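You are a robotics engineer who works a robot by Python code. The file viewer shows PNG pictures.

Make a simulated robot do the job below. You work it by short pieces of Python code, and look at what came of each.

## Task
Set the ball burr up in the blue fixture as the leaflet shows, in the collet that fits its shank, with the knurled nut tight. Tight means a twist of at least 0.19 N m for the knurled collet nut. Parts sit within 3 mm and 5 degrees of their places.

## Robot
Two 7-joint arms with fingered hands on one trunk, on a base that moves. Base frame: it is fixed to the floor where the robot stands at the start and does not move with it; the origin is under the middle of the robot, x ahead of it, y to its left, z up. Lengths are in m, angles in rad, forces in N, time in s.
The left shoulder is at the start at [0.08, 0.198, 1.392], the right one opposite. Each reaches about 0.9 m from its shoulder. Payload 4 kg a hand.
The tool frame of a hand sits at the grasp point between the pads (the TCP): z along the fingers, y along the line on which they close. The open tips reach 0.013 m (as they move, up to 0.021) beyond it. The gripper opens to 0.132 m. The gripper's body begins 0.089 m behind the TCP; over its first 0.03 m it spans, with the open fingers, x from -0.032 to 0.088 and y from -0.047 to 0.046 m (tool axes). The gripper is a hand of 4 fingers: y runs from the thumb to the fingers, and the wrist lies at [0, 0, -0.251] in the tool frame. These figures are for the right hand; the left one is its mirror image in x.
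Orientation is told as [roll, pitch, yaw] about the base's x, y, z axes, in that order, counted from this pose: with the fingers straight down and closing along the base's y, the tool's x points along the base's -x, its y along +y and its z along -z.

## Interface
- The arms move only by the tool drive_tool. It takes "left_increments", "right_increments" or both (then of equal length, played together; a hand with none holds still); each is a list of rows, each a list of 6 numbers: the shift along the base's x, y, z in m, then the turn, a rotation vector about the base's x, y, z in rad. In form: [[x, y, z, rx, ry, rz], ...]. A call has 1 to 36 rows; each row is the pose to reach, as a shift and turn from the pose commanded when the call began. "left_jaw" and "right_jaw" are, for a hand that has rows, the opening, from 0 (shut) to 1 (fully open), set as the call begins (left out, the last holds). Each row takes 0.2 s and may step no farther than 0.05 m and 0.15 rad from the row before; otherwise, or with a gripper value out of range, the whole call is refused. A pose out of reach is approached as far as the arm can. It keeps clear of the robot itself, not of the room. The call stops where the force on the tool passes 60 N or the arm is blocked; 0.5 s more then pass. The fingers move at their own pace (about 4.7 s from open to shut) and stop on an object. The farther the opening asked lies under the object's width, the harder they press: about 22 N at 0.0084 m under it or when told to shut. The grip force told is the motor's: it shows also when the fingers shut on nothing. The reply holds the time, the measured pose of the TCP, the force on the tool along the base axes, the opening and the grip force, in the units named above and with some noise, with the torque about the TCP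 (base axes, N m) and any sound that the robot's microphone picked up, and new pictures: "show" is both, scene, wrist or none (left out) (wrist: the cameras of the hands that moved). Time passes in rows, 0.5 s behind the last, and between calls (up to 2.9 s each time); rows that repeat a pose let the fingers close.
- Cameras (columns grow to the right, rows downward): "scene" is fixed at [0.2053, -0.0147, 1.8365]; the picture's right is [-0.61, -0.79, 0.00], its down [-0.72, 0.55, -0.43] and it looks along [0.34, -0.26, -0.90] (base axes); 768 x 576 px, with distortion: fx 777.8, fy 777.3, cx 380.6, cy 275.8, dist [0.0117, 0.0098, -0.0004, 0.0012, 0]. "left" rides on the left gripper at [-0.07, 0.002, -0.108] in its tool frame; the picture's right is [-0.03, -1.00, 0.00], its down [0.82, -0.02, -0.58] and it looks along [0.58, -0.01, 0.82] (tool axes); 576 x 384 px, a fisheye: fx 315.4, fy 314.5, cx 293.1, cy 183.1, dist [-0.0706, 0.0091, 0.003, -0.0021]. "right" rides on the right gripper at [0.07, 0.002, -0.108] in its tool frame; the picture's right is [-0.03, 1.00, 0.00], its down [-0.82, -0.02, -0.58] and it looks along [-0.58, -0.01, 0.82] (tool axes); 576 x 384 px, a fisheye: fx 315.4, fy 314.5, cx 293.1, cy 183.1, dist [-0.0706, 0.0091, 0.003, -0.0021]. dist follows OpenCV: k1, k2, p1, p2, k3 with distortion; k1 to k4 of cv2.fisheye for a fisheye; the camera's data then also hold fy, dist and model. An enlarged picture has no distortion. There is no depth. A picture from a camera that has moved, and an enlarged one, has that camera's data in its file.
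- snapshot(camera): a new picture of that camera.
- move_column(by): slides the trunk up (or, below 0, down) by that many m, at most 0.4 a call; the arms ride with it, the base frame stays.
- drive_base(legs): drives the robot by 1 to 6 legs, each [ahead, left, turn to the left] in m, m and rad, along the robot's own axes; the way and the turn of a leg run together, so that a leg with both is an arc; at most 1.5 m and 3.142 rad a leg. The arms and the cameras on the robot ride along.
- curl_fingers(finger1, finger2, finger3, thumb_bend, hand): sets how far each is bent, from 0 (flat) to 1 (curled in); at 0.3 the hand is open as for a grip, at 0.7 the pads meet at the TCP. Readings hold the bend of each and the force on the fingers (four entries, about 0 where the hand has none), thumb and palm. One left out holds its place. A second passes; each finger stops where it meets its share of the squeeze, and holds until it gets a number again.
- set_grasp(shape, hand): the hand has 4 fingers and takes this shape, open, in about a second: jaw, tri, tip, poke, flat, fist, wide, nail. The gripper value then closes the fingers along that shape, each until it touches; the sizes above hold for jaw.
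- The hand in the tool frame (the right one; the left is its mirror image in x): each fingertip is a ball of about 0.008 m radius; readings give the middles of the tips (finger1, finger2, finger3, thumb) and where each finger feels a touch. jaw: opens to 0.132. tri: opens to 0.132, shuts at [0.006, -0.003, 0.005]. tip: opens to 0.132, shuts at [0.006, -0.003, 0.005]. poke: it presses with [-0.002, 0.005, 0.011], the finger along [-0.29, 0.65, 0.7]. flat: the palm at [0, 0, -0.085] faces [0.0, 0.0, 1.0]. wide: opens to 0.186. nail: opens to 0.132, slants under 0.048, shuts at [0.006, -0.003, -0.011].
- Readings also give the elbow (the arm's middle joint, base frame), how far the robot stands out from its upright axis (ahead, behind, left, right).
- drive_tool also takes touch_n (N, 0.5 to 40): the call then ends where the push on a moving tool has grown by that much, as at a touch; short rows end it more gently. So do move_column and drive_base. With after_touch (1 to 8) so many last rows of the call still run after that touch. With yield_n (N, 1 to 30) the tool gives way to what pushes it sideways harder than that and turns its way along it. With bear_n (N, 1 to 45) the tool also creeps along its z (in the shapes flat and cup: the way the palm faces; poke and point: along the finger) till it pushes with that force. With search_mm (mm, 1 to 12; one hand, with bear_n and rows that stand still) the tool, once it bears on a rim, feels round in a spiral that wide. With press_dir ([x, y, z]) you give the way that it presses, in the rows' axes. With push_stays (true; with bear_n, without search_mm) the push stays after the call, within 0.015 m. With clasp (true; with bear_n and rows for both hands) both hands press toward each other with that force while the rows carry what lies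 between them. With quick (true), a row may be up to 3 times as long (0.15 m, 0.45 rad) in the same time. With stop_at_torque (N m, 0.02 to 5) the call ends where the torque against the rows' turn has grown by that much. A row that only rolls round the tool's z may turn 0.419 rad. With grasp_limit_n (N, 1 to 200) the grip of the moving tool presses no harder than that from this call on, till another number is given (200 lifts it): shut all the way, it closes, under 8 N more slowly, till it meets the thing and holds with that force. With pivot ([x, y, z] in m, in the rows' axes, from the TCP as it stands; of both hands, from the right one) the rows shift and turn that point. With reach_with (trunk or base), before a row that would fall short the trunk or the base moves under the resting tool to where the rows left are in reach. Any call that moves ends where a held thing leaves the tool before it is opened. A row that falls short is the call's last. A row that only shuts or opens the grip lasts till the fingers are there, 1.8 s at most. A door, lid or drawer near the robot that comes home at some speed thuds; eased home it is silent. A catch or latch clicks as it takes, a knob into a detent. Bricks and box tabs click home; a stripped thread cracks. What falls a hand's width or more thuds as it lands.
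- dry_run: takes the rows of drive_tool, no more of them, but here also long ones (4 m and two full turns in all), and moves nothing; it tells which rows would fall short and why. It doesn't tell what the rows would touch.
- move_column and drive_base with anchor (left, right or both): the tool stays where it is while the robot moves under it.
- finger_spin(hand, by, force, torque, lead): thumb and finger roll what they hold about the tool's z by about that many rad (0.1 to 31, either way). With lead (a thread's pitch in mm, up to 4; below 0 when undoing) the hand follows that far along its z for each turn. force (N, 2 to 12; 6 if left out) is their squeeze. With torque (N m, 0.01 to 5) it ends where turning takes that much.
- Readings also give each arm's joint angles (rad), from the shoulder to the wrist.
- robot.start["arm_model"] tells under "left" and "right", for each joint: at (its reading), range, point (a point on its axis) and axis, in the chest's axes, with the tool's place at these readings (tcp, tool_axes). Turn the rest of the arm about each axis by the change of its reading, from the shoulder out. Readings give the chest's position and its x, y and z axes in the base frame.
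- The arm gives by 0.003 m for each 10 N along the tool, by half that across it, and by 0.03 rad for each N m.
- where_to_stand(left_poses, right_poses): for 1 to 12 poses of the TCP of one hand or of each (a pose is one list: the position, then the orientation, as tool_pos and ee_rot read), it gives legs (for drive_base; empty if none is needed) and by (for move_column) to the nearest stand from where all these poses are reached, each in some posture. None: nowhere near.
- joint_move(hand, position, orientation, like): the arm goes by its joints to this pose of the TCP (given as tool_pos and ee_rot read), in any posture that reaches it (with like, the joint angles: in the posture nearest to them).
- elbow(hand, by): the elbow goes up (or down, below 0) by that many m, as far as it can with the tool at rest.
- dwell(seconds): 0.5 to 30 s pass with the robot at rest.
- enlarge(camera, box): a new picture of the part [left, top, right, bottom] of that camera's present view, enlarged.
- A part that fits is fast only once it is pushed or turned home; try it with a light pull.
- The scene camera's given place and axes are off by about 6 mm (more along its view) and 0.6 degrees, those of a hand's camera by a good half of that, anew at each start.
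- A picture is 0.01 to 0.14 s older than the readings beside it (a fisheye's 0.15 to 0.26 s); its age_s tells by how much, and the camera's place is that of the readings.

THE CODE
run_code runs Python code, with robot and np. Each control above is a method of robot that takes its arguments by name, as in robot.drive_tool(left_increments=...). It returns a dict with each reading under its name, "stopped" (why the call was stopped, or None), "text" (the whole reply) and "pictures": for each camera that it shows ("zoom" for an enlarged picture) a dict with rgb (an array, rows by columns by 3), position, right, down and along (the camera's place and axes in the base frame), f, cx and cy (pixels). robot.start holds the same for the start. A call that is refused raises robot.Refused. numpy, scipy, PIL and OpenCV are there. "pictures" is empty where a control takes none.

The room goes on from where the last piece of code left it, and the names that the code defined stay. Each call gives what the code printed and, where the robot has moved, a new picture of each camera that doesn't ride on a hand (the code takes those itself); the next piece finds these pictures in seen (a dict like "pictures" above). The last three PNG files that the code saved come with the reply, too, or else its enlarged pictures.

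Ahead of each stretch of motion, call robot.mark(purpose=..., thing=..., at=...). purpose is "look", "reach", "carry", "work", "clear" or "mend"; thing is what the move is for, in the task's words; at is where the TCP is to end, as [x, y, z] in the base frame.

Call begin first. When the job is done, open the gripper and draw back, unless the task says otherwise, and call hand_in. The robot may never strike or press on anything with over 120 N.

Request:
begin()

```text
The code runs in /workdir/runs/start0.
time: 0.0
left_tool_pos: [0.3865, 0.0394, 0.987]
left_ee_rot: [0.0, 0.001, 0.0]
left_force: [0.2, 0.4, 0.7]
left_ft_torque: [0.01, 0.02, -0.01]
left_width: 0.1318
left_finger_force: 0.0
left_shape: jaw
left_bend: [0.3, 0.3, 0.3, 0.3]
left_finger forces: [0.0, 0.0, 0.1, 0.1, 0.0, 0.0]
left_fingertips: [[-0.0182, 0.0741, 0.0053], [0.0174, 0.0737, 0.0055], [0.0176, -0.0745, 0.0057], [-0.0179, -0.0738, 0.0048]]
left_joint angles: [-0.475, -0.513, 1.206, 1.323, 1.986, 2.707, -2.251]
left_elbow: [0.1256, 0.1749, 1.1395]
right_tool_pos: [0.3579, -0.2867, 0.9858]
right_ee_rot: [0.0, -0.001, 0.0]
right_force: [-0.3, -0.7, 0.9]
right_ft_torque: [0.02, -0.01, -0.01]
right_width: 0.1319
right_finger_force: 0.0
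right_shape: jaw
right_bend: [0.3, 0.3, 0.3, 0.3]
right_finger forces: [0.0, 0.0, 0.1, 0.0, 0.1, 0.0]
right_fingertips: [[0.0177, 0.074, 0.0052], [-0.0179, 0.0742, 0.0053], [-0.0177, -0.0737, 0.0052], [0.018, -0.0741, 0.0041]]
right_joint angles: [0.312, -0.707, 1.199, 1.543, 1.929, 2.772, 0.044]
right_elbow: [0.0832, -0.1949, 1.1353]
trunk travel left (down, up): [-0.802, 0.038]
robot x, y, heading: [0.0033, 0.0018, 0.003]
stands out: [0.481, 0.275, 0.311, 0.37]
chest position: [0.0022, -0.0003, 1.3939]
chest axes: [[1.0, 0.0, -0.0011], [0.0, 1.0, 0.0004], [0.0011, -0.0004, 1.0]]
at 0 s; pictures: scene
```

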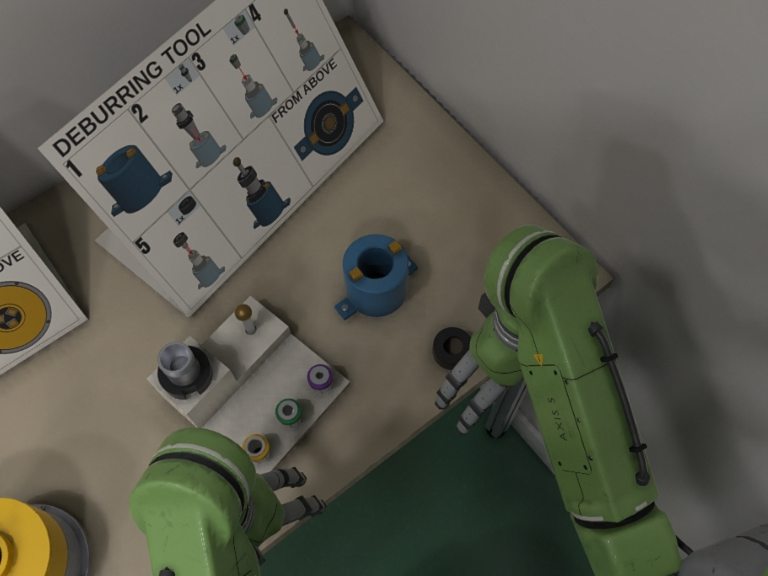

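```python
from PIL import Image
import cv2, json
print(robot.start.keys())
def sv(p,name):
    Image.fromarray(p['rgb']).save(name)
r=robot.enlarge(camera='scene',box=[30,0,400,320]); z=r['pictures']['zoom']; sv(z,'a.png'); print({k:v for k,v in z.items() if k!='rgb'}, z['rgb'].shape)
r=robot.enlarge(camera='scene',box=[130,270,370,480]); sv(r['pictures']['zoom'],'b.png')
r=robot.enlarge(camera='scene',box=[320,210,500,390]); sv(r['pictures']['zoom'],'c.png')
print(r['text'])
print({k:v for k,v in robot.start['pictures']['scene'].items() if k!='rgb'})
print(robot.start['arm_model'])
```

```text
dict_keys(['stopped', 'text', 'time', 'left_tool_pos', 'left_ee_rot', 'left_force', 'left_ft_torque', 'left_width', 'left_finger_force', 'left_shape', 'left_bend', 'left_finger forces', 'left_fingertips', 'left_joint angles', 'left_elbow', 'right_tool_pos', 'right_ee_rot', 'right_force', 'right_ft_torque', 'right_width', 'right_finger_force', 'right_shape', 'right_bend', 'right_finger forces', 'right_fingertips', 'right_joint angles', 'right_elbow', 'trunk travel left (down, up)', 'robot x, y, heading', 'stands out', 'chest position', 'chest axes', 'pictures', 'arm_model'])
{'position': array([ 0.2053, -0.0147,  1.8365]), 'right': array([-0.6067, -0.7949,  0.    ]), 'down': array([-0.7168,  0.5471, -0.4324]), 'along': array([ 0.3437, -0.2624, -0.9017]), 'f': 1401.6, 'cx': 682.0, 'cy': 496.2, 'age_s': 0.031} (576, 768, 3)
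3.20 times; it has an f, cx and cy of its own
{'position': array([ 0.2053, -0.0147,  1.8365]), 'right': array([-0.6067, -0.7949,  0.    ]), 'down': array([-0.7168,  0.5471, -0.4324]), 'along': array([ 0.3437, -0.2624, -0.9017]), 'f': 777.8, 'cx': 380.6, 'cy': 275.8, 'fy': 777.3, 'dist': array([ 0.0117,  0.0098, -0.0004,  0.0012,  0.    ]), 'model': 'radial', 'age_s': 0.031}
{'left': {'at': [-0.47473, -0.51313, 1.20602, 1.32244, 1.98636, 2.70718, -2.25113], 'range': [[-1.8675, 1.8675], [-1.15192, 2.16421], [-0.45379, 1.65806], [0.03491, 2.56563], [-2.86234, 2.86234], [-2.86234, 2.86234], [-3.00197, 3.00197]], 'point': [[0.0783, 0.1982, 0.1002], [0.0784, 0.1982, 0.0001], [0.0053, 0.2358, -0.1463], [0.1254, 0.174, -0.2523], [0.2176, 0.1266, -0.2427], [0.3841, 0.0411, -0.1533], [0.3842, 0.041, -0.2233]], 'axis': [[-0.0011, 0.0004, 1.0], [-0.4572, -0.8894, -0.0001], [-0.4572, -0.8894, -0.0001], [-0.4572, -0.8894, -0.0001], [-0.8025, 0.4125, -0.4311], [-0.5454, 0.6733, 0.4993], [-0.0011, 0.0005, 1.0]], 'slides': [False, False, False, False, False, False, False], 'tcp': [0.3844, 0.0409, -0.4046], 'tool_axes': [[-1.0, -0.0002, -0.0011], [-0.0002, 1.0, -0.0005], [0.0011, -0.0005, -1.0]]}, 'right': {'at': [0.31311, -0.70599, 1.19922, 1.54357, 1.92841, 2.77228, 0.04433], 'range': [[-1.8675, 1.8675], [-1.15192, 2.16421], [-0.45379, 1.65806], [0.03491, 2.56563], [-2.86234, 2.86234], [-2.86234, 2.86234], [-3.00197, 3.00197]], 'point': [[0.0783, -0.1969, 0.1004], [0.0784, -0.1969, 0.0003], [-0.0251, -0.1634, -0.1276], [0.0809, -0.1977, -0.2583], [0.1793, -0.2296, -0.2465], [0.3555, -0.2866, -0.1531], [0.3556, -0.2867, -0.2231]], 'axis': [[0.0011, -0.0004, -1.0], [-0.3081, -0.9514, 0.0001], [-0.3081, -0.9514, 0.0001], [-0.3081, -0.9514, 0.0001], [0.8494, -0.275, 0.4504], [0.8658, 0.0382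, -0.499], [0.0014, -0.0003, -1.0]], 'slides': [False, False, False, False, False, False, False], 'tcp': [0.3559, -0.2867, -0.4044], 'tool_axes': [[-1.0, 0.0001, -0.0014], [0.0001, 1.0, -0.0003], [0.0014, -0.0003, -1.0]]}}
at 0 s; pictures: a.png, b.png, c.png
```

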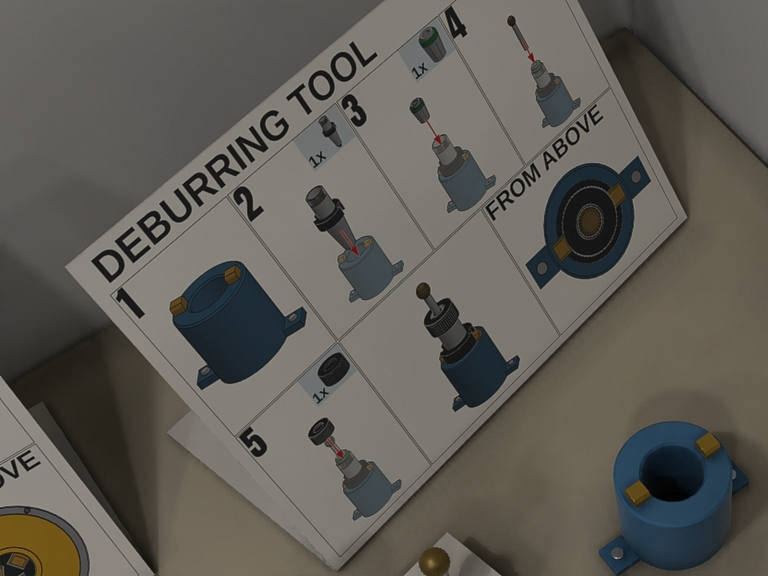

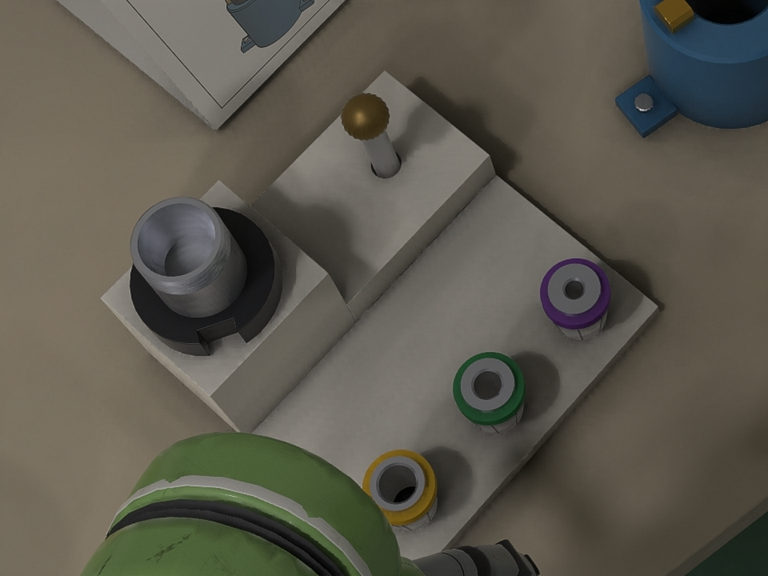

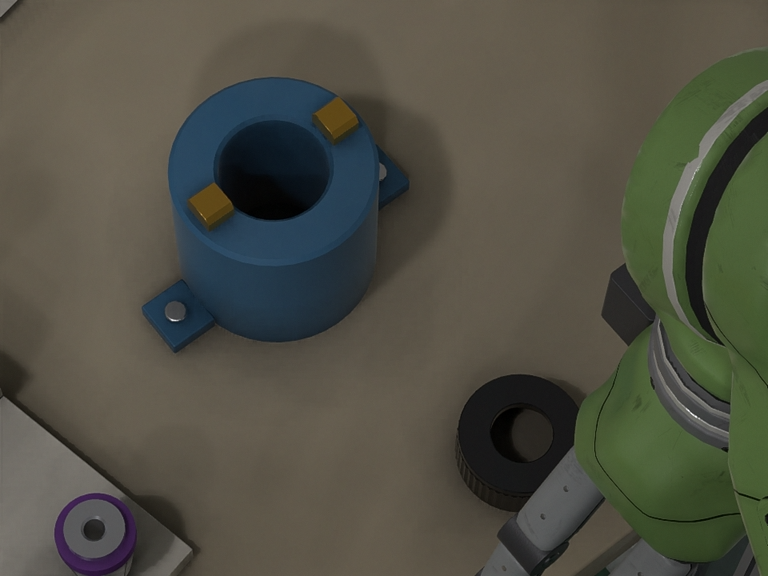

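```python
def zoom(cam,box,name,gain=1.0):
    r=robot.enlarge(camera=cam,box=box); z=r['pictures']['zoom']
    Image.fromarray(np.clip(z['rgb'].astype(float)*gain,0,255).astype(np.uint8)).save(name); return z
zoom('scene',[130,10,340,170],'a.png',1.6)
zoom('scene',[220,80,380,240],'b.png',1.6)
zoom('scene',[130,150,310,300],'c.png',1.6)
```

```text
at 0 s; pictures: a.png, b.png, c.png
```

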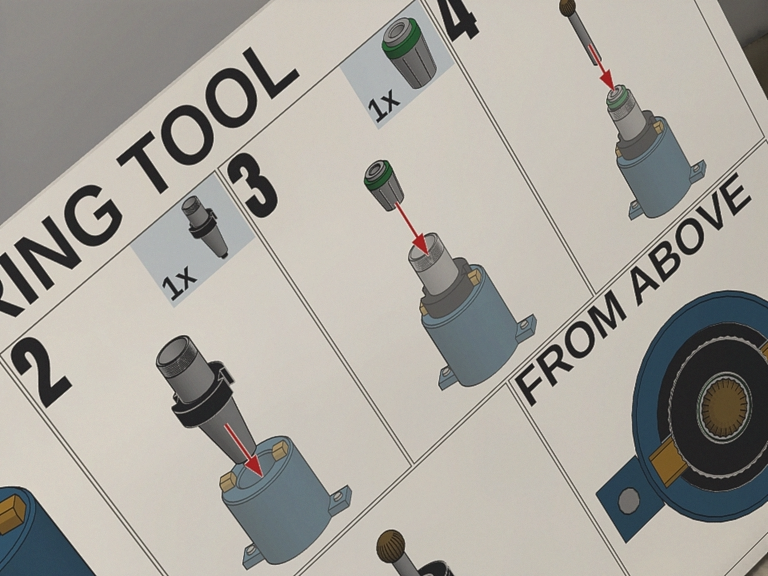

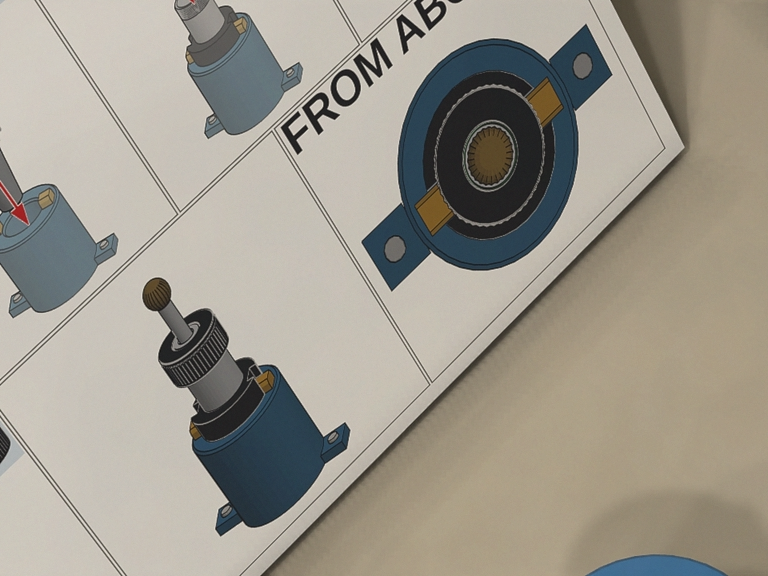

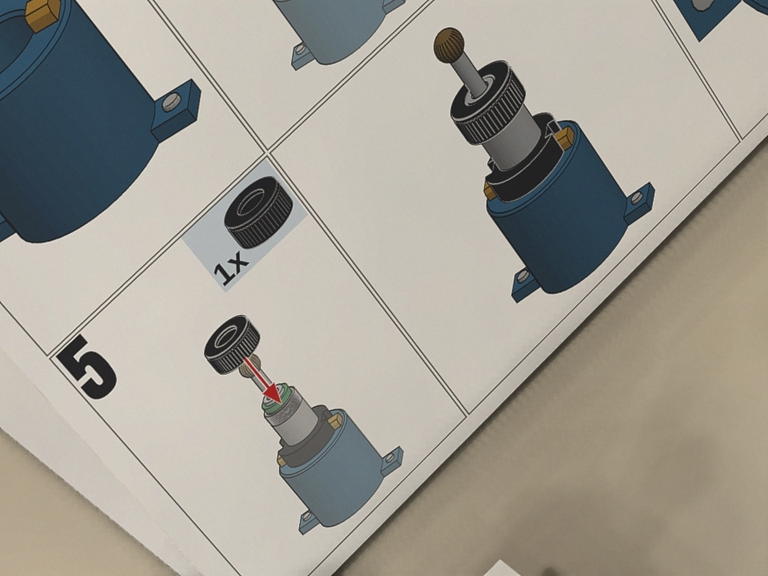

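```python
L0=robot.snapshot(camera='left')['pictures']['left']; R0=robot.snapshot(camera='right')['pictures']['right']
sv(L0,'a.png'); sv(R0,'b.png')
print({k:v for k,v in L0.items() if k!='rgb'});print({k:v for k,v in R0.items() if k!='rgb'})
```

```text
{'position': array([0.4569, 0.0415, 1.0955]), 'right': array([ 2.480e-02, -9.997e-01, -5.000e-04]), 'down': array([-0.8153, -0.0205,  0.5786]), 'along': array([-0.5784, -0.014 , -0.8156]), 'f': 315.4, 'cx': 293.1, 'cy': 183.1, 'fy': 314.5, 'dist': array([-0.0706,  0.0091,  0.003 , -0.0021]), 'model': 'fisheye', 'age_s': 0.191}
{'position': array([ 0.288 , -0.2862,  1.0943]), 'right': array([0.0246, 0.9997, 0.0016]), 'down': array([ 0.8157, -0.021 ,  0.578 ]), 'along': array([ 0.5778, -0.013 , -0.816 ]), 'f': 315.4, 'cx': 293.1, 'cy': 183.1, 'fy': 314.5, 'dist': array([-0.0706,  0.0091,  0.003 , -0.0021]), 'model': 'fisheye', 'age_s': 0.177}
at 0 s; pictures: a.png, b.png
```

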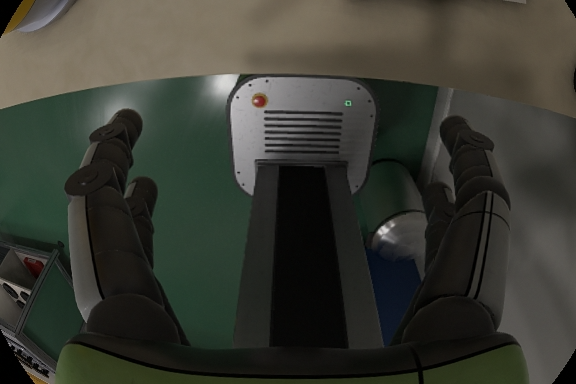

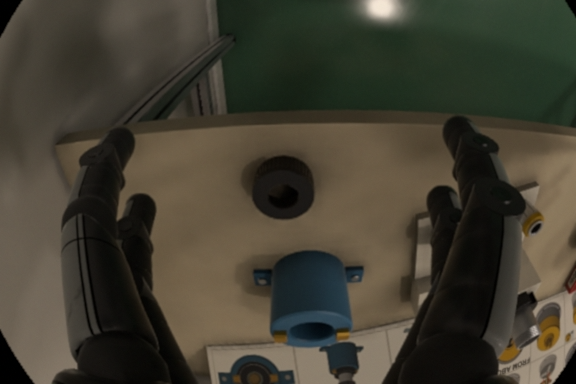

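```python
def ray(p,u,v):
    f=p['f']; fy=p.get('fy',f)
    K=np.array([[f,0,p['cx']],[0,fy,p['cy']],[0,0,1.]])
    pt=np.array([[[u,v]]],float)
    m=p.get('model')
    if m=='fisheye': x,y=cv2.fisheye.undistortPoints(pt,K,np.array(p['dist'],float))[0,0]
    elif m=='radial': x,y=cv2.undistortPoints(pt,K,np.array(p['dist'],float))[0,0]
    else: x,y=(u-p['cx'])/f,(v-p['cy'])/fy
    d=x*p['right']+y*p['down']+p['along']
    return np.array(p['position']),d/np.linalg.norm(d)
def proj(p,X):
    X=np.atleast_2d(np.array(X,float))-p['position']
    c=np.stack([X@p['right'],X@p['down'],X@p['along']],1)
    f=p['f']; fy=p.get('fy',f); K=np.array([[f,0,p['cx']],[0,fy,p['cy']],[0,0,1.]])
    m=p.get('model')
    if m=='fisheye': return cv2.fisheye.projectPoints(c[None],np.zeros(3),np.zeros(3),K,np.array(p['dist'],float))[0][0]
    d=np.array(p['dist'],float) if m=='radial' else np.zeros(5)
    return cv2.projectPoints(c,np.zeros(3),np.zeros(3),K,d)[0][:,0]
def onz(p,u,v,z):
    o,d=ray(p,u,v); return o+d*(z-o[2])/d[2]
def tri(*obs):
    A=np.zeros((3,3));b=np.zeros(3);rs=[ray(*o) for o in obs]
    for o,d in rs:
        M=np.eye(3)-np.outer(d,d);A+=M;b+=M@o
    X=np.linalg.solve(A,b)
    return X,[float(np.linalg.norm(np.cross(X-o,d))) for o,d in rs]
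np.set_printoptions(precision=4,suppress=True)
Sf=zoom('scene',[312,226,440,322],'a.png',1.7)
Rf=zoom('right',[230,240,390,360],'b.png',2)
Rn=zoom('right',[230,145,340,228],'c.png',2.5)
for z in (Sf,Rf,Rn): print({k:v for k,v in z.items() if k!='rgb'},z['rgb'].shape)
```

```text
{'position': array([ 0.2053, -0.0147,  1.8365]), 'right': array([-0.6067, -0.7949,  0.    ]), 'down': array([-0.7168,  0.5471, -0.4324]), 'along': array([ 0.3437, -0.2624, -0.9017]), 'f': 4663.0, 'cx': 411.7, 'cy': 298.8, 'age_s': 0.031} (576, 768, 3)
{'position': array([ 0.288 , -0.2862,  1.0943]), 'right': array([0.0246, 0.9997, 0.0016]), 'down': array([ 0.8157, -0.021 ,  0.578 ]), 'along': array([ 0.5778, -0.013 , -0.816 ]), 'f': 948.0, 'cx': 223.0, 'cy': -121.9, 'age_s': 0.177} (576, 576, 3)
{'position': array([ 0.288 , -0.2862,  1.0943]), 'right': array([0.0246, 0.9997, 0.0016]), 'down': array([ 0.8157, -0.021 ,  0.578 ]), 'along': array([ 0.5778, -0.013 , -0.816 ]), 'f': 1615.6, 'cx': 331.1, 'cy': 269.4, 'age_s': 0.177} (576, 576, 3)
at 0 s; pictures: a.png, b.png, c.png
```

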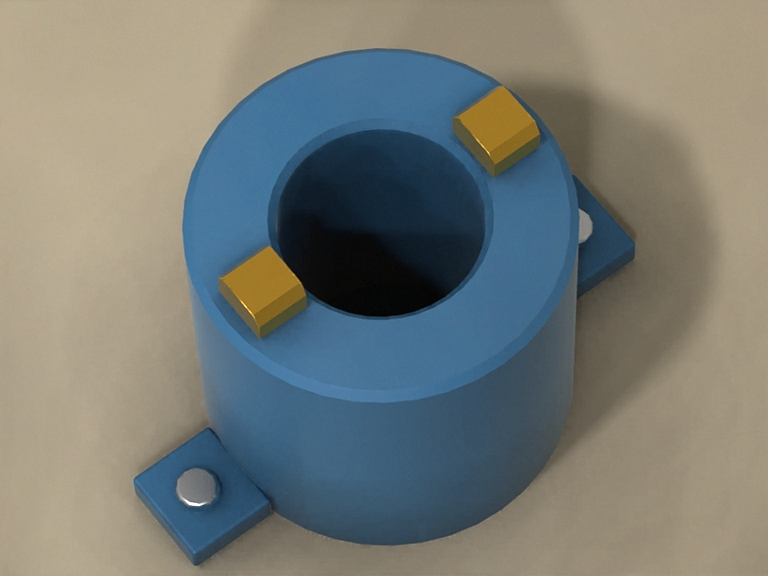

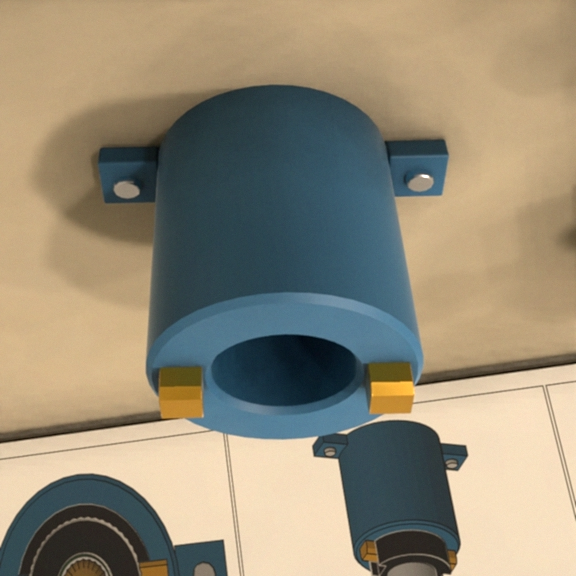

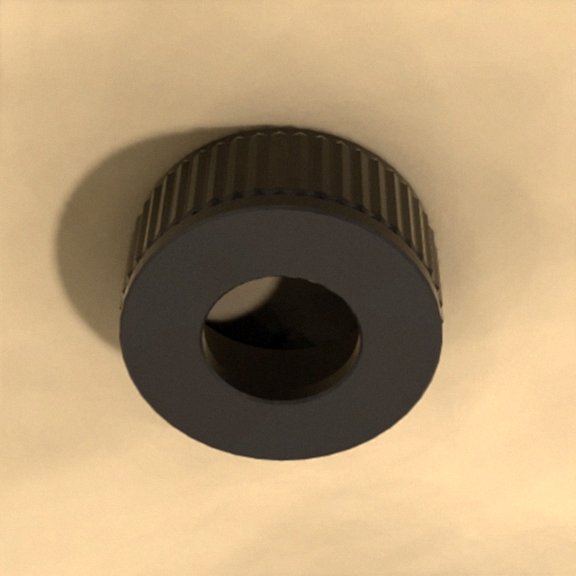

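```python
print('key+y',tri((Sf,261,283),(Rf,391,393)))
print('key-y',tri((Sf,497,122),(Rf,181,397)))
print('bolt+y',tri((Sf,198,485),(Rf,420,183)))
print('hole',tri((Sf,380.5,219),(Rf,284,374)))
print('ear corner +y,near top',tri((Sf,195,553),(Rf,447,154)), 'far top',tri((Sf,136,481),(Rf,443,195)))
print('ear bottom',tri((Sf,196,565),(Rf,444,140)))
print('ear -y near top',tri((Sf,634,244),(Rf,99,163)))
Sn=zoom('scene',[400,300,528,396],'c.png',2)
Sh=zoom('scene',[125,325,253,421],'a.png',2)
Sb=zoom('scene',[190,280,318,376],'b.png',1.7)
```

```text
key+y (array([ 0.5607, -0.2461,  0.9611]), [0.0005781967717207757, 0.0005781967717206428])
key-y (array([ 0.56  , -0.3064,  0.9623]), [0.002112069437201275, 0.0021120694372012434])
bolt+y (array([ 0.5581, -0.2253,  0.8924]), [0.0009456933872964102, 0.0009456933872964506])
hole (array([ 0.5594, -0.2761,  0.9562]), [0.0008607356224443674, 0.000860735622444437])
ear corner +y,near top (array([ 0.547 , -0.2163,  0.889 ]), [0.0014745774972064192, 0.0014745774972064246]) far top (array([ 0.5683, -0.2157,  0.8897]), [0.0011598198841206815, 0.0011598198841205453])
ear bottom (array([ 0.5467, -0.2162,  0.8833]), [0.0016313274421848971, 0.0016313274421851606])
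ear -y near top (array([ 0.5445, -0.335 ,  0.8941]), [0.0020000704828462756, 0.0020000704828462062])
at 0 s; pictures: c.png, a.png, b.png
```

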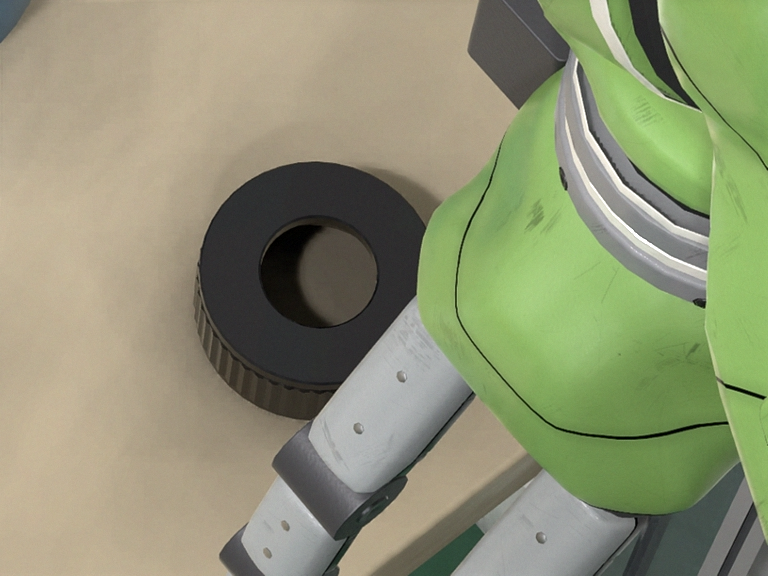

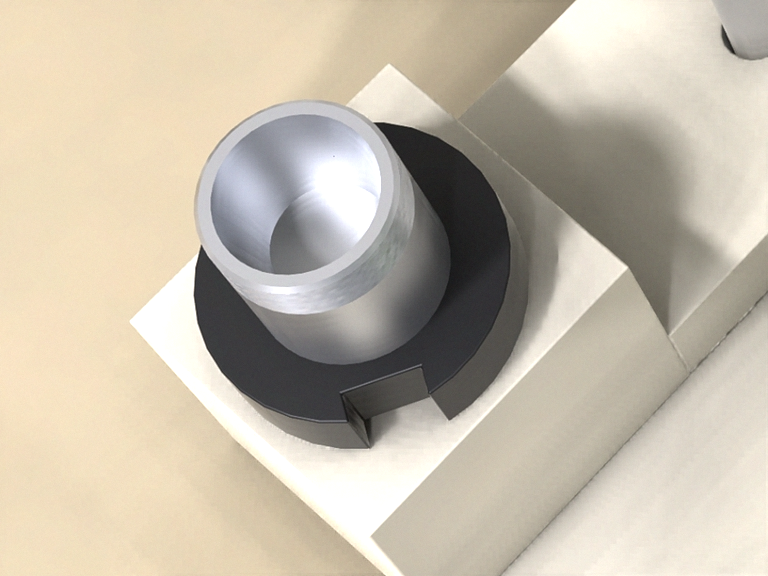

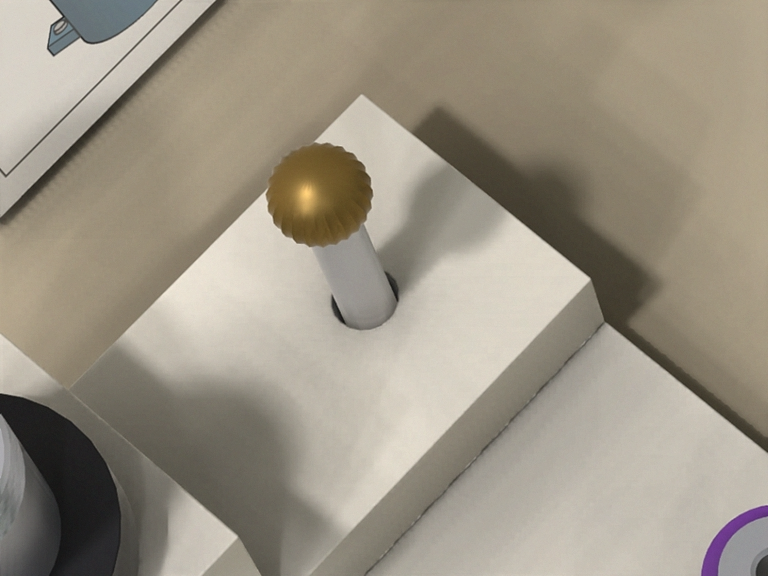

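```python
Sc=zoom('scene',[225,350,385,470],'a.png',1.7)
Rt=zoom('right',[400,160,576,360],'b.png',2)
Lt=zoom('left',[400,0,576,130],'c.png',1.5)
print('nut top', tri((Sn,318,271),(Rn,281,339)))
for z in (Sc,Rt,Sh,Sb): print({k:v for k,v in z.items() if k!='rgb'},z['rgb'].shape)
```

```text
nut top (array([ 0.4235, -0.2958,  0.9188]), [0.00046694225013432057, 0.0004669422501343267])
{'position': array([ 0.2053, -0.0147,  1.8365]), 'right': array([-0.6067, -0.7949,  0.    ]), 'down': array([-0.7168,  0.5471, -0.4324]), 'along': array([ 0.3437, -0.2624, -0.9017]), 'f': 3733.7, 'cx': 746.9, 'cy': -356.6, 'age_s': 0.031} (576, 768, 3)
{'position': array([ 0.288 , -0.2862,  1.0943]), 'right': array([0.0246, 0.9997, 0.0016]), 'down': array([ 0.8157, -0.021 ,  0.578 ]), 'along': array([ 0.5778, -0.013 , -0.816 ]), 'f': 254.9, 'cx': 29.1, 'cy': 29.1, 'age_s': 0.177} (576, 576, 3)
{'position': array([ 0.2053, -0.0147,  1.8365]), 'right': array([-0.6067, -0.7949,  0.    ]), 'down': array([-0.7168,  0.5471, -0.4324]), 'along': array([ 0.3437, -0.2624, -0.9017]), 'f': 4667.1, 'cx': 1533.7, 'cy': -295.7, 'age_s': 0.031} (576, 768, 3)
{'position': array([ 0.2053, -0.0147,  1.8365]), 'right': array([-0.6067, -0.7949,  0.    ]), 'down': array([-0.7168,  0.5471, -0.4324]), 'along': array([ 0.3437, -0.2624, -0.9017]), 'f': 4663.0, 'cx': 1143.2, 'cy': -25.4, 'age_s': 0.031} (576, 768, 3)
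at 0 s; pictures: a.png, b.png, c.png
```

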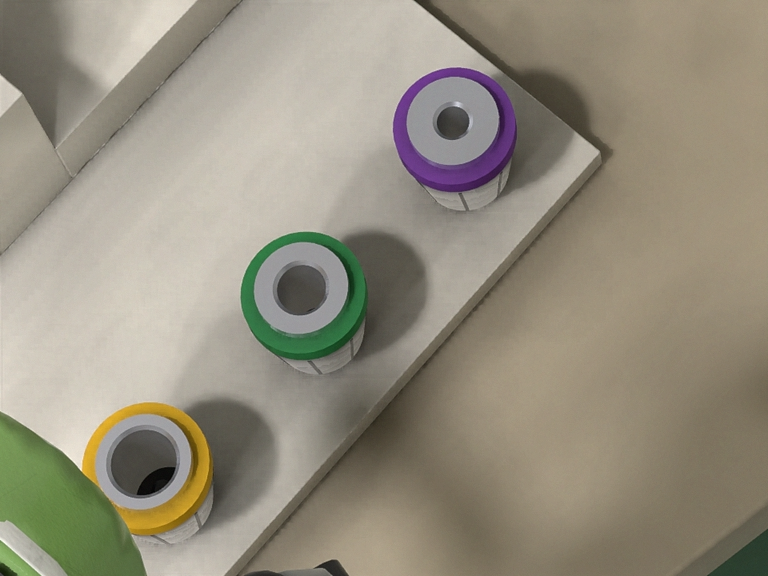

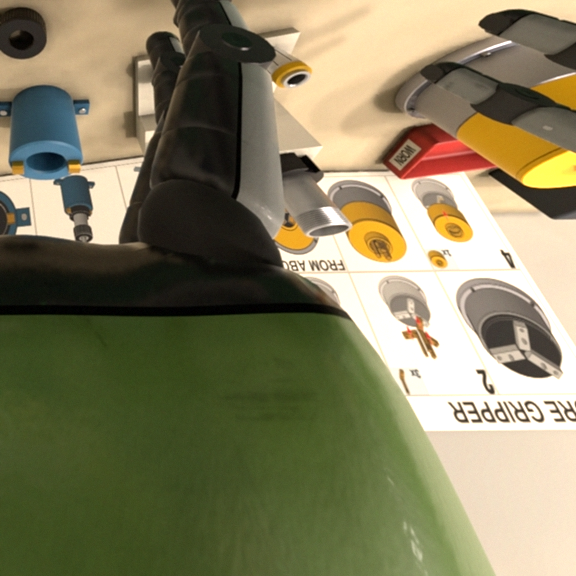

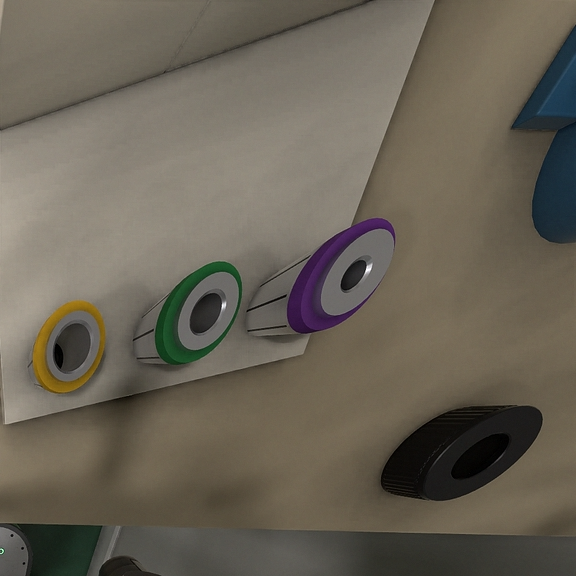

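```python
print({k:v for k,v in Lt.items() if k!='rgb'})
for n,a,b in [('purple',(453,121),(357,273)),('green',(301,287),(209,311)),('yellow',(143,461),(72.5,345)),('traycorner',(600,152),(303,354))]:
    print(n,tri((Sc,*a),(Lt,*b)))
print('yellow3',tri((Sc,143,461),(Lt,72.5,345),(Rt,295,79)), tri((Lt,72.5,345),(Rt,295,79)))
print('nut',tri((Sn,318,271),(Lt,481,456)),tri((Rn,281,339),(Lt,481,456)))
H,e=tri((Sh,297,194),(Rt,329,228));print('holder top',H,e)
def dist(p,X): return (np.array(X)-p['position'])@p['along']
G=tri((Sc,301,287),(Lt,209,311))[0]
s=dist(Sc,G)/Sc['f'];print('green bore',50*s,'chamfer',56*s,'top',93*s,'ring',127*s)
print('purple bore',33*s,'yellow',67*s)
s=dist(Sh,H)/Sh['f'];print('holder bore',168*s,'outer',205*s)
s=dist(Sf,[.5594,-.2761,.9562])/Sf['f'];print('fix bore',208*s,'chamf',226*s,'outer',396*s)
s=dist(Sn,[.4235,-.2958,.9188])/Sn['f'];print('nut bore',118*s,'outer',240*s)
```

```text
{'position': array([0.4569, 0.0415, 1.0955]), 'right': array([ 0.0248, -0.9997, -0.0005]), 'down': array([-0.8153, -0.0205,  0.5786]), 'along': array([-0.5784, -0.014 , -0.8156]), 'f': 293.2, 'cx': -52.8, 'cy': 628.4, 'age_s': 0.191}
purple (array([ 0.5093, -0.1435,  0.8905]), [0.007337558199005061, 0.00733755819900523])
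green (array([ 0.4983, -0.0872,  0.8821]), [0.006751060937954657, 0.006751060937954713])
yellow (array([ 0.4911, -0.0304,  0.8534]), [0.004923134549735871, 0.004923134549735735])
traycorner (array([ 0.49  , -0.1774,  0.8465]), [0.006346486035909909, 0.006346486035909942])
yellow3 (array([ 0.4807, -0.0218,  0.9101]), [0.011767398395676781, 0.00872647829047074, 0.005252403682241864]) (array([ 0.4877, -0.016 ,  0.9097]), [0.0011195806041942931, 0.0011195806041942727])
nut (array([ 0.441 , -0.3124,  0.8684]), [0.005755933879107616, 0.005755933879107641]) (array([ 0.4488, -0.2971,  0.8826]), [0.0025791533303587333, 0.002579153330358616])
holder top [ 0.5831 -0.0112  1.007 ] [0.0021862126725464928, 0.00218621267254641]
green bore 0.013127788699183674 chamfer 0.014703123343085715 top 0.02441768698048163 ring 0.03334458329592653
purple bore 0.008664340541461224 yellow 0.017591236856906122
holder bore 0.031564903640552686 outer 0.03851669789472203
fix bore 0.04389554027879048 chamf 0.04769419280291658 outer 0.08357035553077419
nut bore 0.02470448986918293 outer 0.05024642007291443
at 0 s; pictures: none, as the robot has not moved
```

```python
from scipy.spatial.transform import Rotation as Rot
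R_0=np.diag([-1.,1,-1])
def Rtool(rpy): return Rot.from_euler('xyz',rpy).as_matrix()@R_0
def tips(r,h='right'):
    return np.array(r[h+'_tool_pos'])+np.array(r[h+'_fingertips'])@Rtool(r[h+'_ee_rot']).T
def draw(p,name,gain=1.5,pts=(),balls=(),curves=()):
    im=np.ascontiguousarray(np.clip(p['rgb'].astype(float)*gain,0,255).astype(np.uint8))
    S=16
    for X in pts:
        u=proj(p,X)[0]; cv2.drawMarker(im,(int(round(u[0])),int(round(u[1]))),(255,0,0),cv2.MARKER_CROSS,12,1)
    for X,rad in balls:
        u=proj(p,X)[0]; rr=rad*p['f']/dist(p,X)
        if abs(u).max()<5000: cv2.circle(im,(int(u[0]*S),int(u[1]*S)),int(rr*S),(255,0,0),1,cv2.LINE_AA,4)
    for C in curves:
        u=proj(p,C); cv2.polylines(im,[(u*S).astype(np.int32)],False,(255,0,0),1,cv2.LINE_AA,4)
    Image.fromarray(im).save(name)
def circ(c,r,n=60,R=np.eye(3)):
    t=np.linspace(0,2*np.pi,n); return np.array(c)+r*np.stack([np.cos(t),np.sin(t),0*t],1)@R.T
st=robot.start
z1=zoom('scene',[400,350,528,446],'a.png'); draw(z1,'a.png',2,balls=[(t,.008) for t in tips(st)])
z2=zoom('scene',[230,440,358,536],'b.png'); draw(z2,'b.png',2,balls=[(t,.008) for t in tips(st,'left')])
z3=zoom('right',[90,90,490,240],'c.png'); draw(z3,'c.png',3,balls=[(t,.008) for t in tips(st)])
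```

```text
at 0 s; pictures: a.png, b.png, c.png
```

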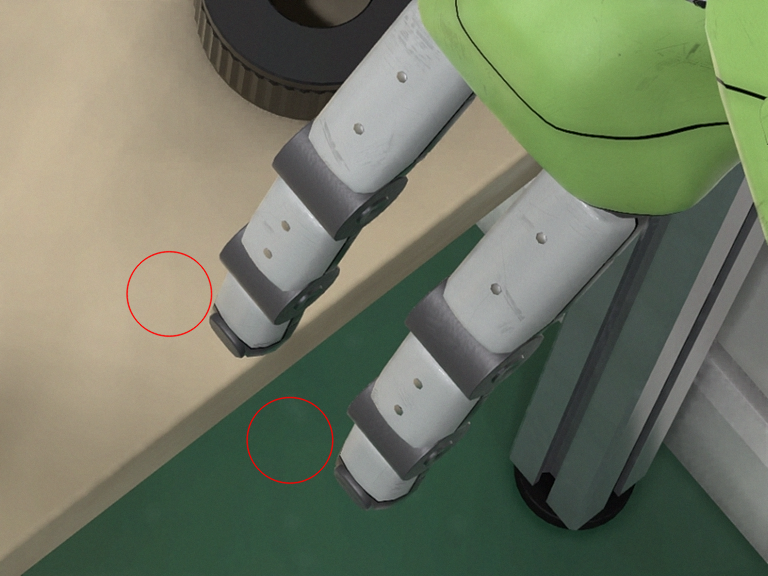

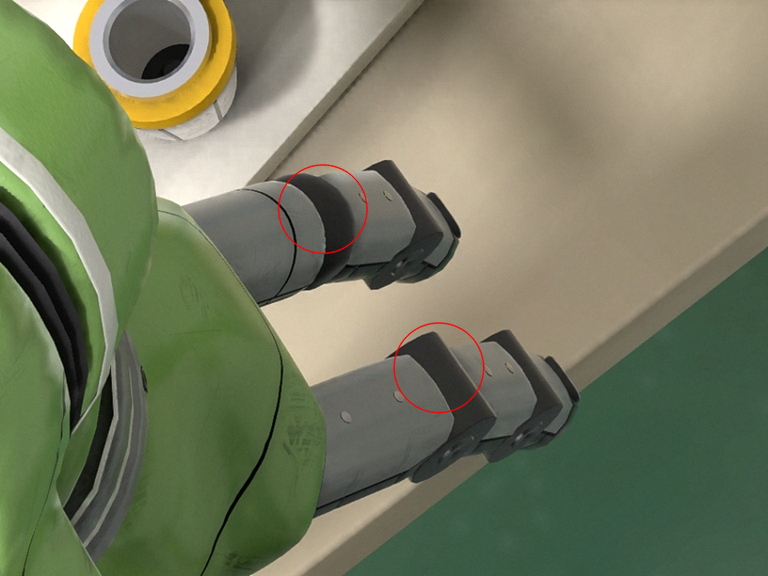

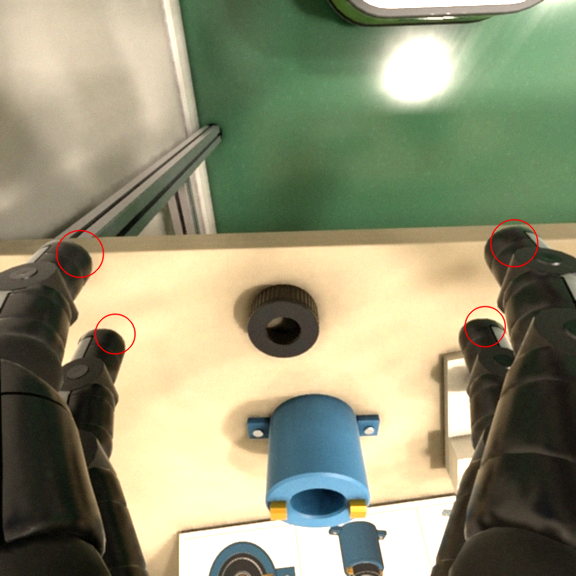

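```python
def tipmosaic(cam,r,full,name,gain=4,half=24):
    zs=[];ims=[]
    for t in tips(r,cam):
        u=proj(full,t)[0]
        z=robot.enlarge(camera=cam,box=[int(u[0]-half),int(u[1]-half),int(u[0]+half),int(u[1]+half)])['pictures']['zoom']; zs.append(z)
        im=(255*(z['rgb']/255.)**0.5).astype(np.uint8).copy()
        d=t-z['position'];D=np.linalg.norm(d);d/=D;a=np.cross(d,[1,0,0]);a/=np.linalg.norm(a);b=np.cross(d,a)
        C=circ(t,.008,R=np.stack([a,b,d],1))
        cv2.polylines(im,[(proj(z,C)*16).astype(np.int32)],False,(255,0,0),1,cv2.LINE_AA,4)
        print(im.shape,proj(z,t)[0],z['f'])
        ims.append(im)
    Image.fromarray(np.vstack([np.hstack(ims[:2]),np.hstack(ims[2:])])).save(name); return zs
TR=tipmosaic('right',st,R0,'a.png'); TL=tipmosaic('left',st,L0,'b.png')
```

```text
(576, 576, 3) [271.2045 308.4864] 2148.7
(576, 576, 3) [277.0083 290.3185] 2148.7
(576, 576, 3) [302.5926 288.1045] 2148.7
(576, 576, 3) [318.8516 306.5242] 2148.7
(576, 576, 3) [310.7818 305.238 ] 2148.7
(576, 576, 3) [303.0555 288.1636] 2148.7
(576, 576, 3) [275.2936 285.8395] 2148.7
(576, 576, 3) [269.2663 301.0616] 2148.7
at 0 s; pictures: a.png, b.png
```

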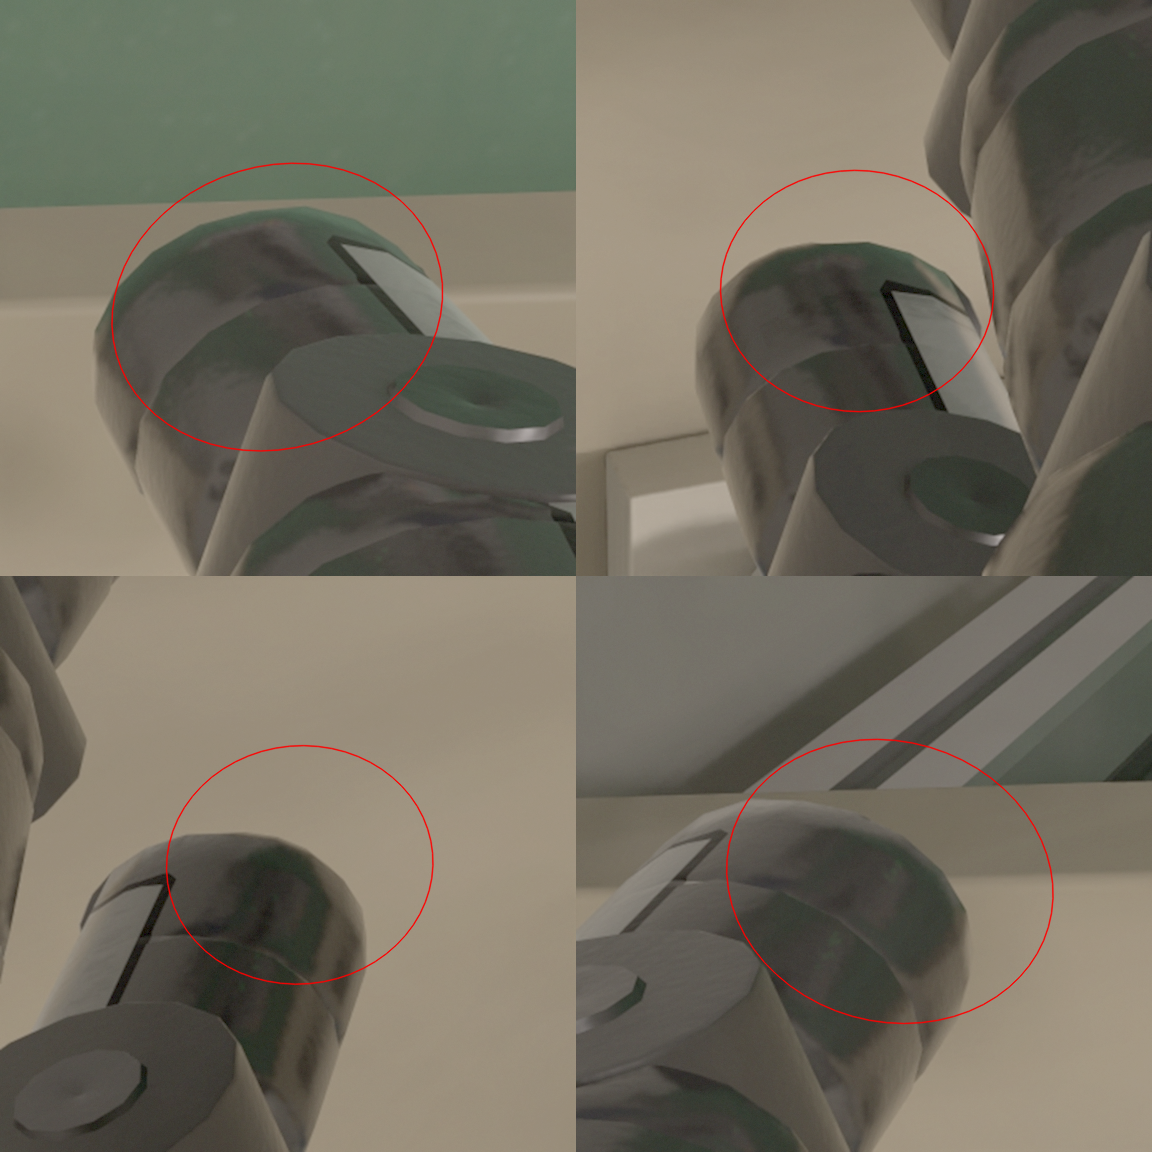

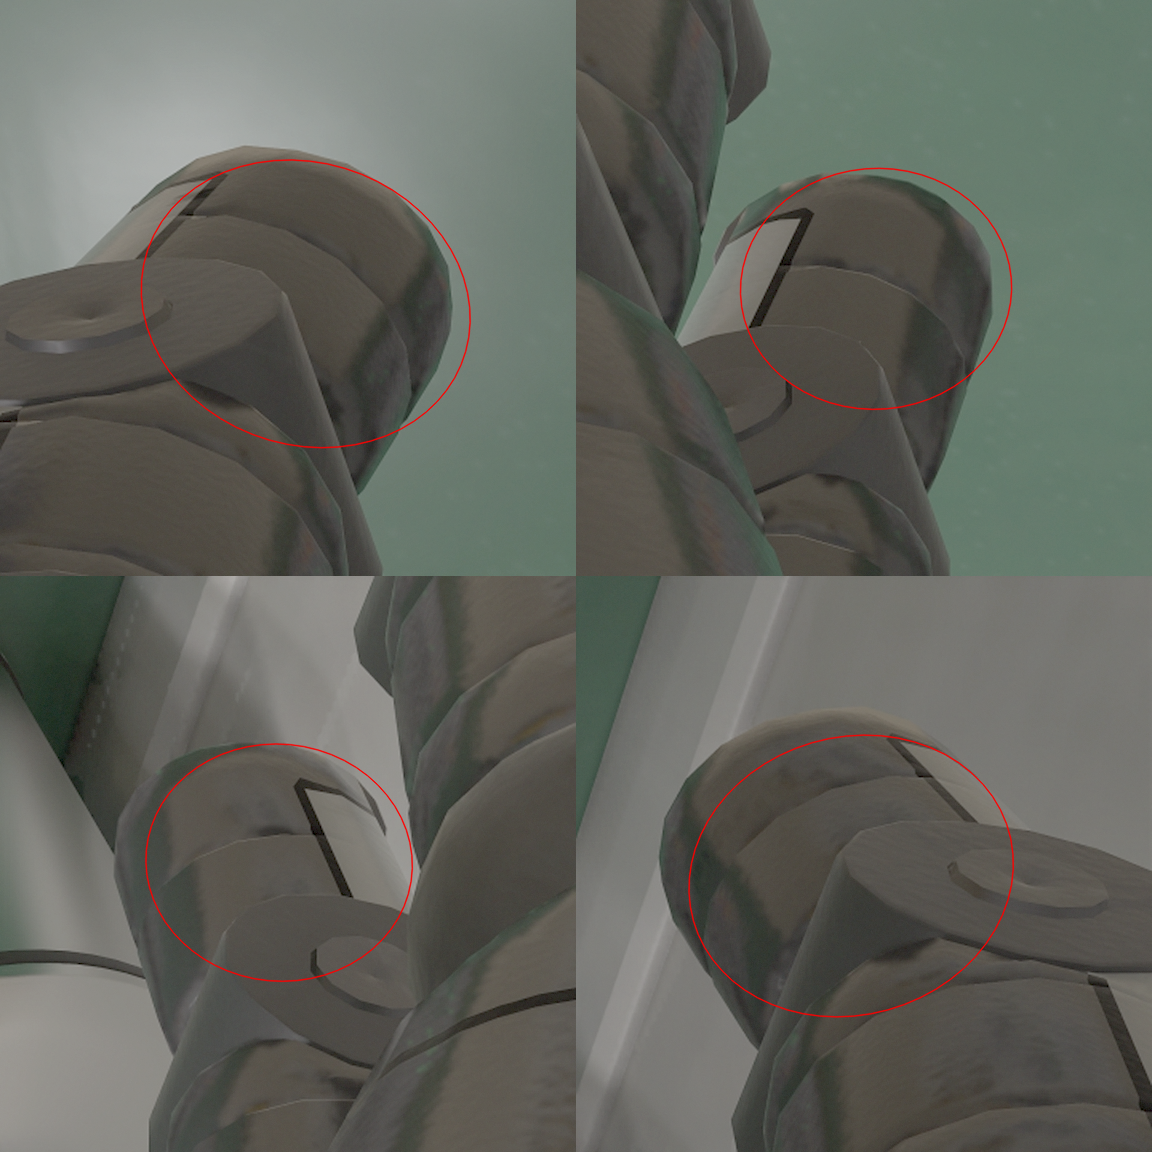

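```python
from scipy.optimize import least_squares
CAL={'scene':np.zeros(6),'left':np.zeros(6),'right':np.zeros(6)}
def cor(p,cam,c=None):
    c=CAL[cam] if c is None else c
    M=np.stack([p['right'],p['down'],p['along']],1)
    U,_,Vt=np.linalg.svd(M); M=U@Vt
    q=dict(p); q['position']=np.array(p['position'])+M@c[:3]
    M2=M@Rot.from_rotvec(c[3:]).as_matrix()
    q['right'],q['down'],q['along']=M2[:,0],M2[:,1],M2[:,2]
    return q
def pin(p,X):
    d=np.array(X)-p['position']; z=d@p['along']; return np.array([p['cx']+p['f']*(d@p['right'])/z,p['cy']+p['f']*(d@p['down'])/z])
FIX=[] # cam,pic,X,uv,sigma_m
for z,t,o in zip(TR,tips(st),[(-17,48),(-25,72),(-68,88),(-84,62)]): FIX.append(('right',z,t,proj(z,t)[0]+o,.0007))
for z,t,o in zip(TL,tips(st,'left'),[(-19,-10),(-20,6),(-30,-1),(-29,-25)]): FIX.append(('left',z,t,proj(z,t)[0]+o,.0007))
FIX+=[('scene',z1,tips(st)[1],(254,315),.0015),('scene',z1,tips(st)[0],(378,466),.0015)]
tl=tips(st,'left'); print([proj(z2,t) for t in tl])
FIX+=[('scene',z2,tl[3],(415,240),.0015),('scene',z2,tl[2],(535,403),.0015)]
OBS=[]
def ob(name,*l):
    for cam,p,u,v in l: OBS.append((name,cam,p,(u,v)))
ob('key+',('scene',Sf,261,283),('right',Rf,391,393))
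ob('key-',('scene',Sf,497,122),('right',Rf,181,397))
ob('bolt+',('scene',Sf,198,485),('right',Rf,420,183))
ob('hole',('scene',Sf,380.5,219),('right',Rf,284,376))
ob('ear+nt',('scene',Sf,195,553),('right',Rf,447,154))
ob('ear+ft',('scene',Sf,136,481),('right',Rf,443,195))
ob('ear+nb',('scene',Sf,196,565),('right',Rf,444,140),('left',Lt,511,128))
ob('ear-nt',('scene',Sf,634,244),('right',Rf,99,163))
ob('nut',('scene',Sn,318,271),('right',Rn,281,341),('left',Lt,480,456))
ob('purple',('scene',Sc,453,121),('left',Lt,357,273))
ob('green',('scene',Sc,301,287),('left',Lt,209,311))
ob('yellow',('scene',Sc,143,461),('left',Lt,72.5,345),('right',Rt,295,79))
ob('trayc',('scene',Sc,600,152),('left',Lt,303,354))
ob('htop',('scene',Sh,297,194),('right',Rt,329,228))
def rayres(q,X,uv):
    d=(uv[0]-q['cx'])/q['f']*q['right']+(uv[1]-q['cy'])/q['f']*q['down']+q['along']; d/=np.linalg.norm(d)
    return np.cross(X-q['position'],d)
PT={}
def BA(extra=None,verbose=True):
    names=sorted({o[0] for o in OBS})
    x0=np.r_[CAL['scene'],CAL['left'],CAL['right'],np.concatenate([PT[n] if n in PT else tri(*[(cor(o[2],o[1]),*o[3]) for o in OBS if o[0]==n])[0] for n in names])]
    def f(x):
        c={'scene':x[:6],'left':x[6:12],'right':x[12:18]}; P={n:x[18+3*i:21+3*i] for i,n in enumerate(names)}
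        cache={}
        def Q(p,cam):
            if id(p) not in cache: cache[id(p)]=cor(p,cam,c[cam])
            return cache[id(p)]
        r=[c['scene']/np.array([.005,.005,.01,.008,.008,.008]),c['left']/np.array([.003,.003,.005,.005,.005,.005]),c['right']/np.array([.003,.003,.005,.005,.005,.005])]
        for cam,p,X,uv,s in FIX: r.append(rayres(Q(p,cam),X,uv)/s)
        for n,cam,p,uv in OBS: r.append(rayres(Q(p,cam),P[n],uv)/.0005)
        r.append(np.array([P['key+'][2]-P['key-'][2],P['ear+nt'][2]-P['ear-nt'][2],P['ear+nt'][2]-P['ear+ft'][2],P['purple'][2]-P['green'][2],P['yellow'][2]-P['green'][2]])/.0003)
        r.append(((P['ear+ft']+P['ear-nt'])/2-P['hole'])[:2]/.0004)
        if extra: r.append(extra(P))
        return np.concatenate(r)
    s=least_squares(f,x0,x_scale=.001,loss='soft_l1',f_scale=2.); x=s.x
    CAL.update(scene=x[:6],left=x[6:12],right=x[12:18])
    sd=np.sqrt(np.diag(np.linalg.inv(s.jac.T@s.jac)))
    for i,n in enumerate(names):
        PT[n]=x[18+3*i:21+3*i]
        if verbose: print(n,PT[n],sd[18+3*i:21+3*i],[round(1000*np.linalg.norm(rayres(cor(o[2],o[1]),PT[n],o[3])),2) for o in OBS if o[0]==n])
    print(CAL,s.cost,sd[12:18]); print([round(1000*np.linalg.norm(rayres(cor(p,cam),X,uv)),2) for cam,p,X,uv,_ in FIX])
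BA()
```

```text
[array([[-387.2782,  734.0888]]), array([[-277.8962,  909.2312]]), array([[438.3966, 367.3479]]), array([[322.4065, 208.6584]])]
bolt+ [ 0.5812 -0.219   0.87  ] [0.0013 0.0008 0.0017] [np.float64(0.12), np.float64(0.12)]
ear+ft [ 0.5922 -0.2091  0.8668] [0.0012 0.0008 0.0015] [np.float64(0.35), np.float64(0.51)]
ear+nb [ 0.5694 -0.2093  0.8599] [0.0011 0.0007 0.0015] [np.float64(0.09), np.float64(0.24), np.float64(0.32)]
ear+nt [ 0.5694 -0.2095  0.8667] [0.0012 0.0008 0.0015] [np.float64(0.1), np.float64(0.16)]
ear-nt [ 0.5696 -0.3361  0.8666] [0.0013 0.0009 0.0015] [np.float64(0.19), np.float64(0.32)]
green [ 0.4986 -0.0743  0.9089] [0.0007 0.0007 0.0012] [np.float64(0.28), np.float64(0.33)]
hole [ 0.581  -0.2726  0.9392] [0.0012 0.0007 0.0013] [np.float64(0.4), np.float64(0.44)]
htop [0.599  0.0001 1.0002] [0.0011 0.001  0.0015] [np.float64(0.59), np.float64(0.62)]
key+ [ 0.5821 -0.241   0.9446] [0.0012 0.0007 0.0012] [np.float64(0.23), np.float64(0.22)]
key- [ 0.5819 -0.3047  0.9446] [0.0013 0.0008 0.0012] [np.float64(0.06), np.float64(0.13)]
nut [ 0.4464 -0.2953  0.8828] [0.0009 0.0007 0.0014] [np.float64(0.08), np.float64(0.13), np.float64(0.06)]
purple [ 0.511  -0.1306  0.9089] [0.0008 0.0008 0.0012] [np.float64(0.22), np.float64(0.28)]
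trayc [ 0.4924 -0.1619  0.8691] [0.0008 0.0009 0.0016] [np.float64(0.04), np.float64(0.04)]
yellow [ 0.4863 -0.0175  0.9088] [0.0007 0.0007 0.0012] [np.float64(0.37), np.float64(0.28), np.float64(0.26)]
{'scene': array([-0.007 , -0.0004,  0.0026,  0.0044, -0.0096,  0.0064]), 'left': array([0.0013, 0.0005, 0.0001, 0.0002, 0.0008, 0.001 ]), 'right': array([ 0.0027, -0.0038,  0.0032,  0.0022,  0.0004,  0.0093])} 15.872581327046518 [0.0007 0.0007 0.0007 0.0039 0.0034 0.0024]
[np.float64(0.14), np.float64(1.28), np.float64(0.81), np.float64(0.79), np.float64(0.42), np.float64(0.78), np.float64(0.75), np.float64(0.95), np.float64(0.74), np.float64(0.49), np.float64(0.56), np.float64(1.27)]
at 0 s; pictures: none, as the robot has not moved
```

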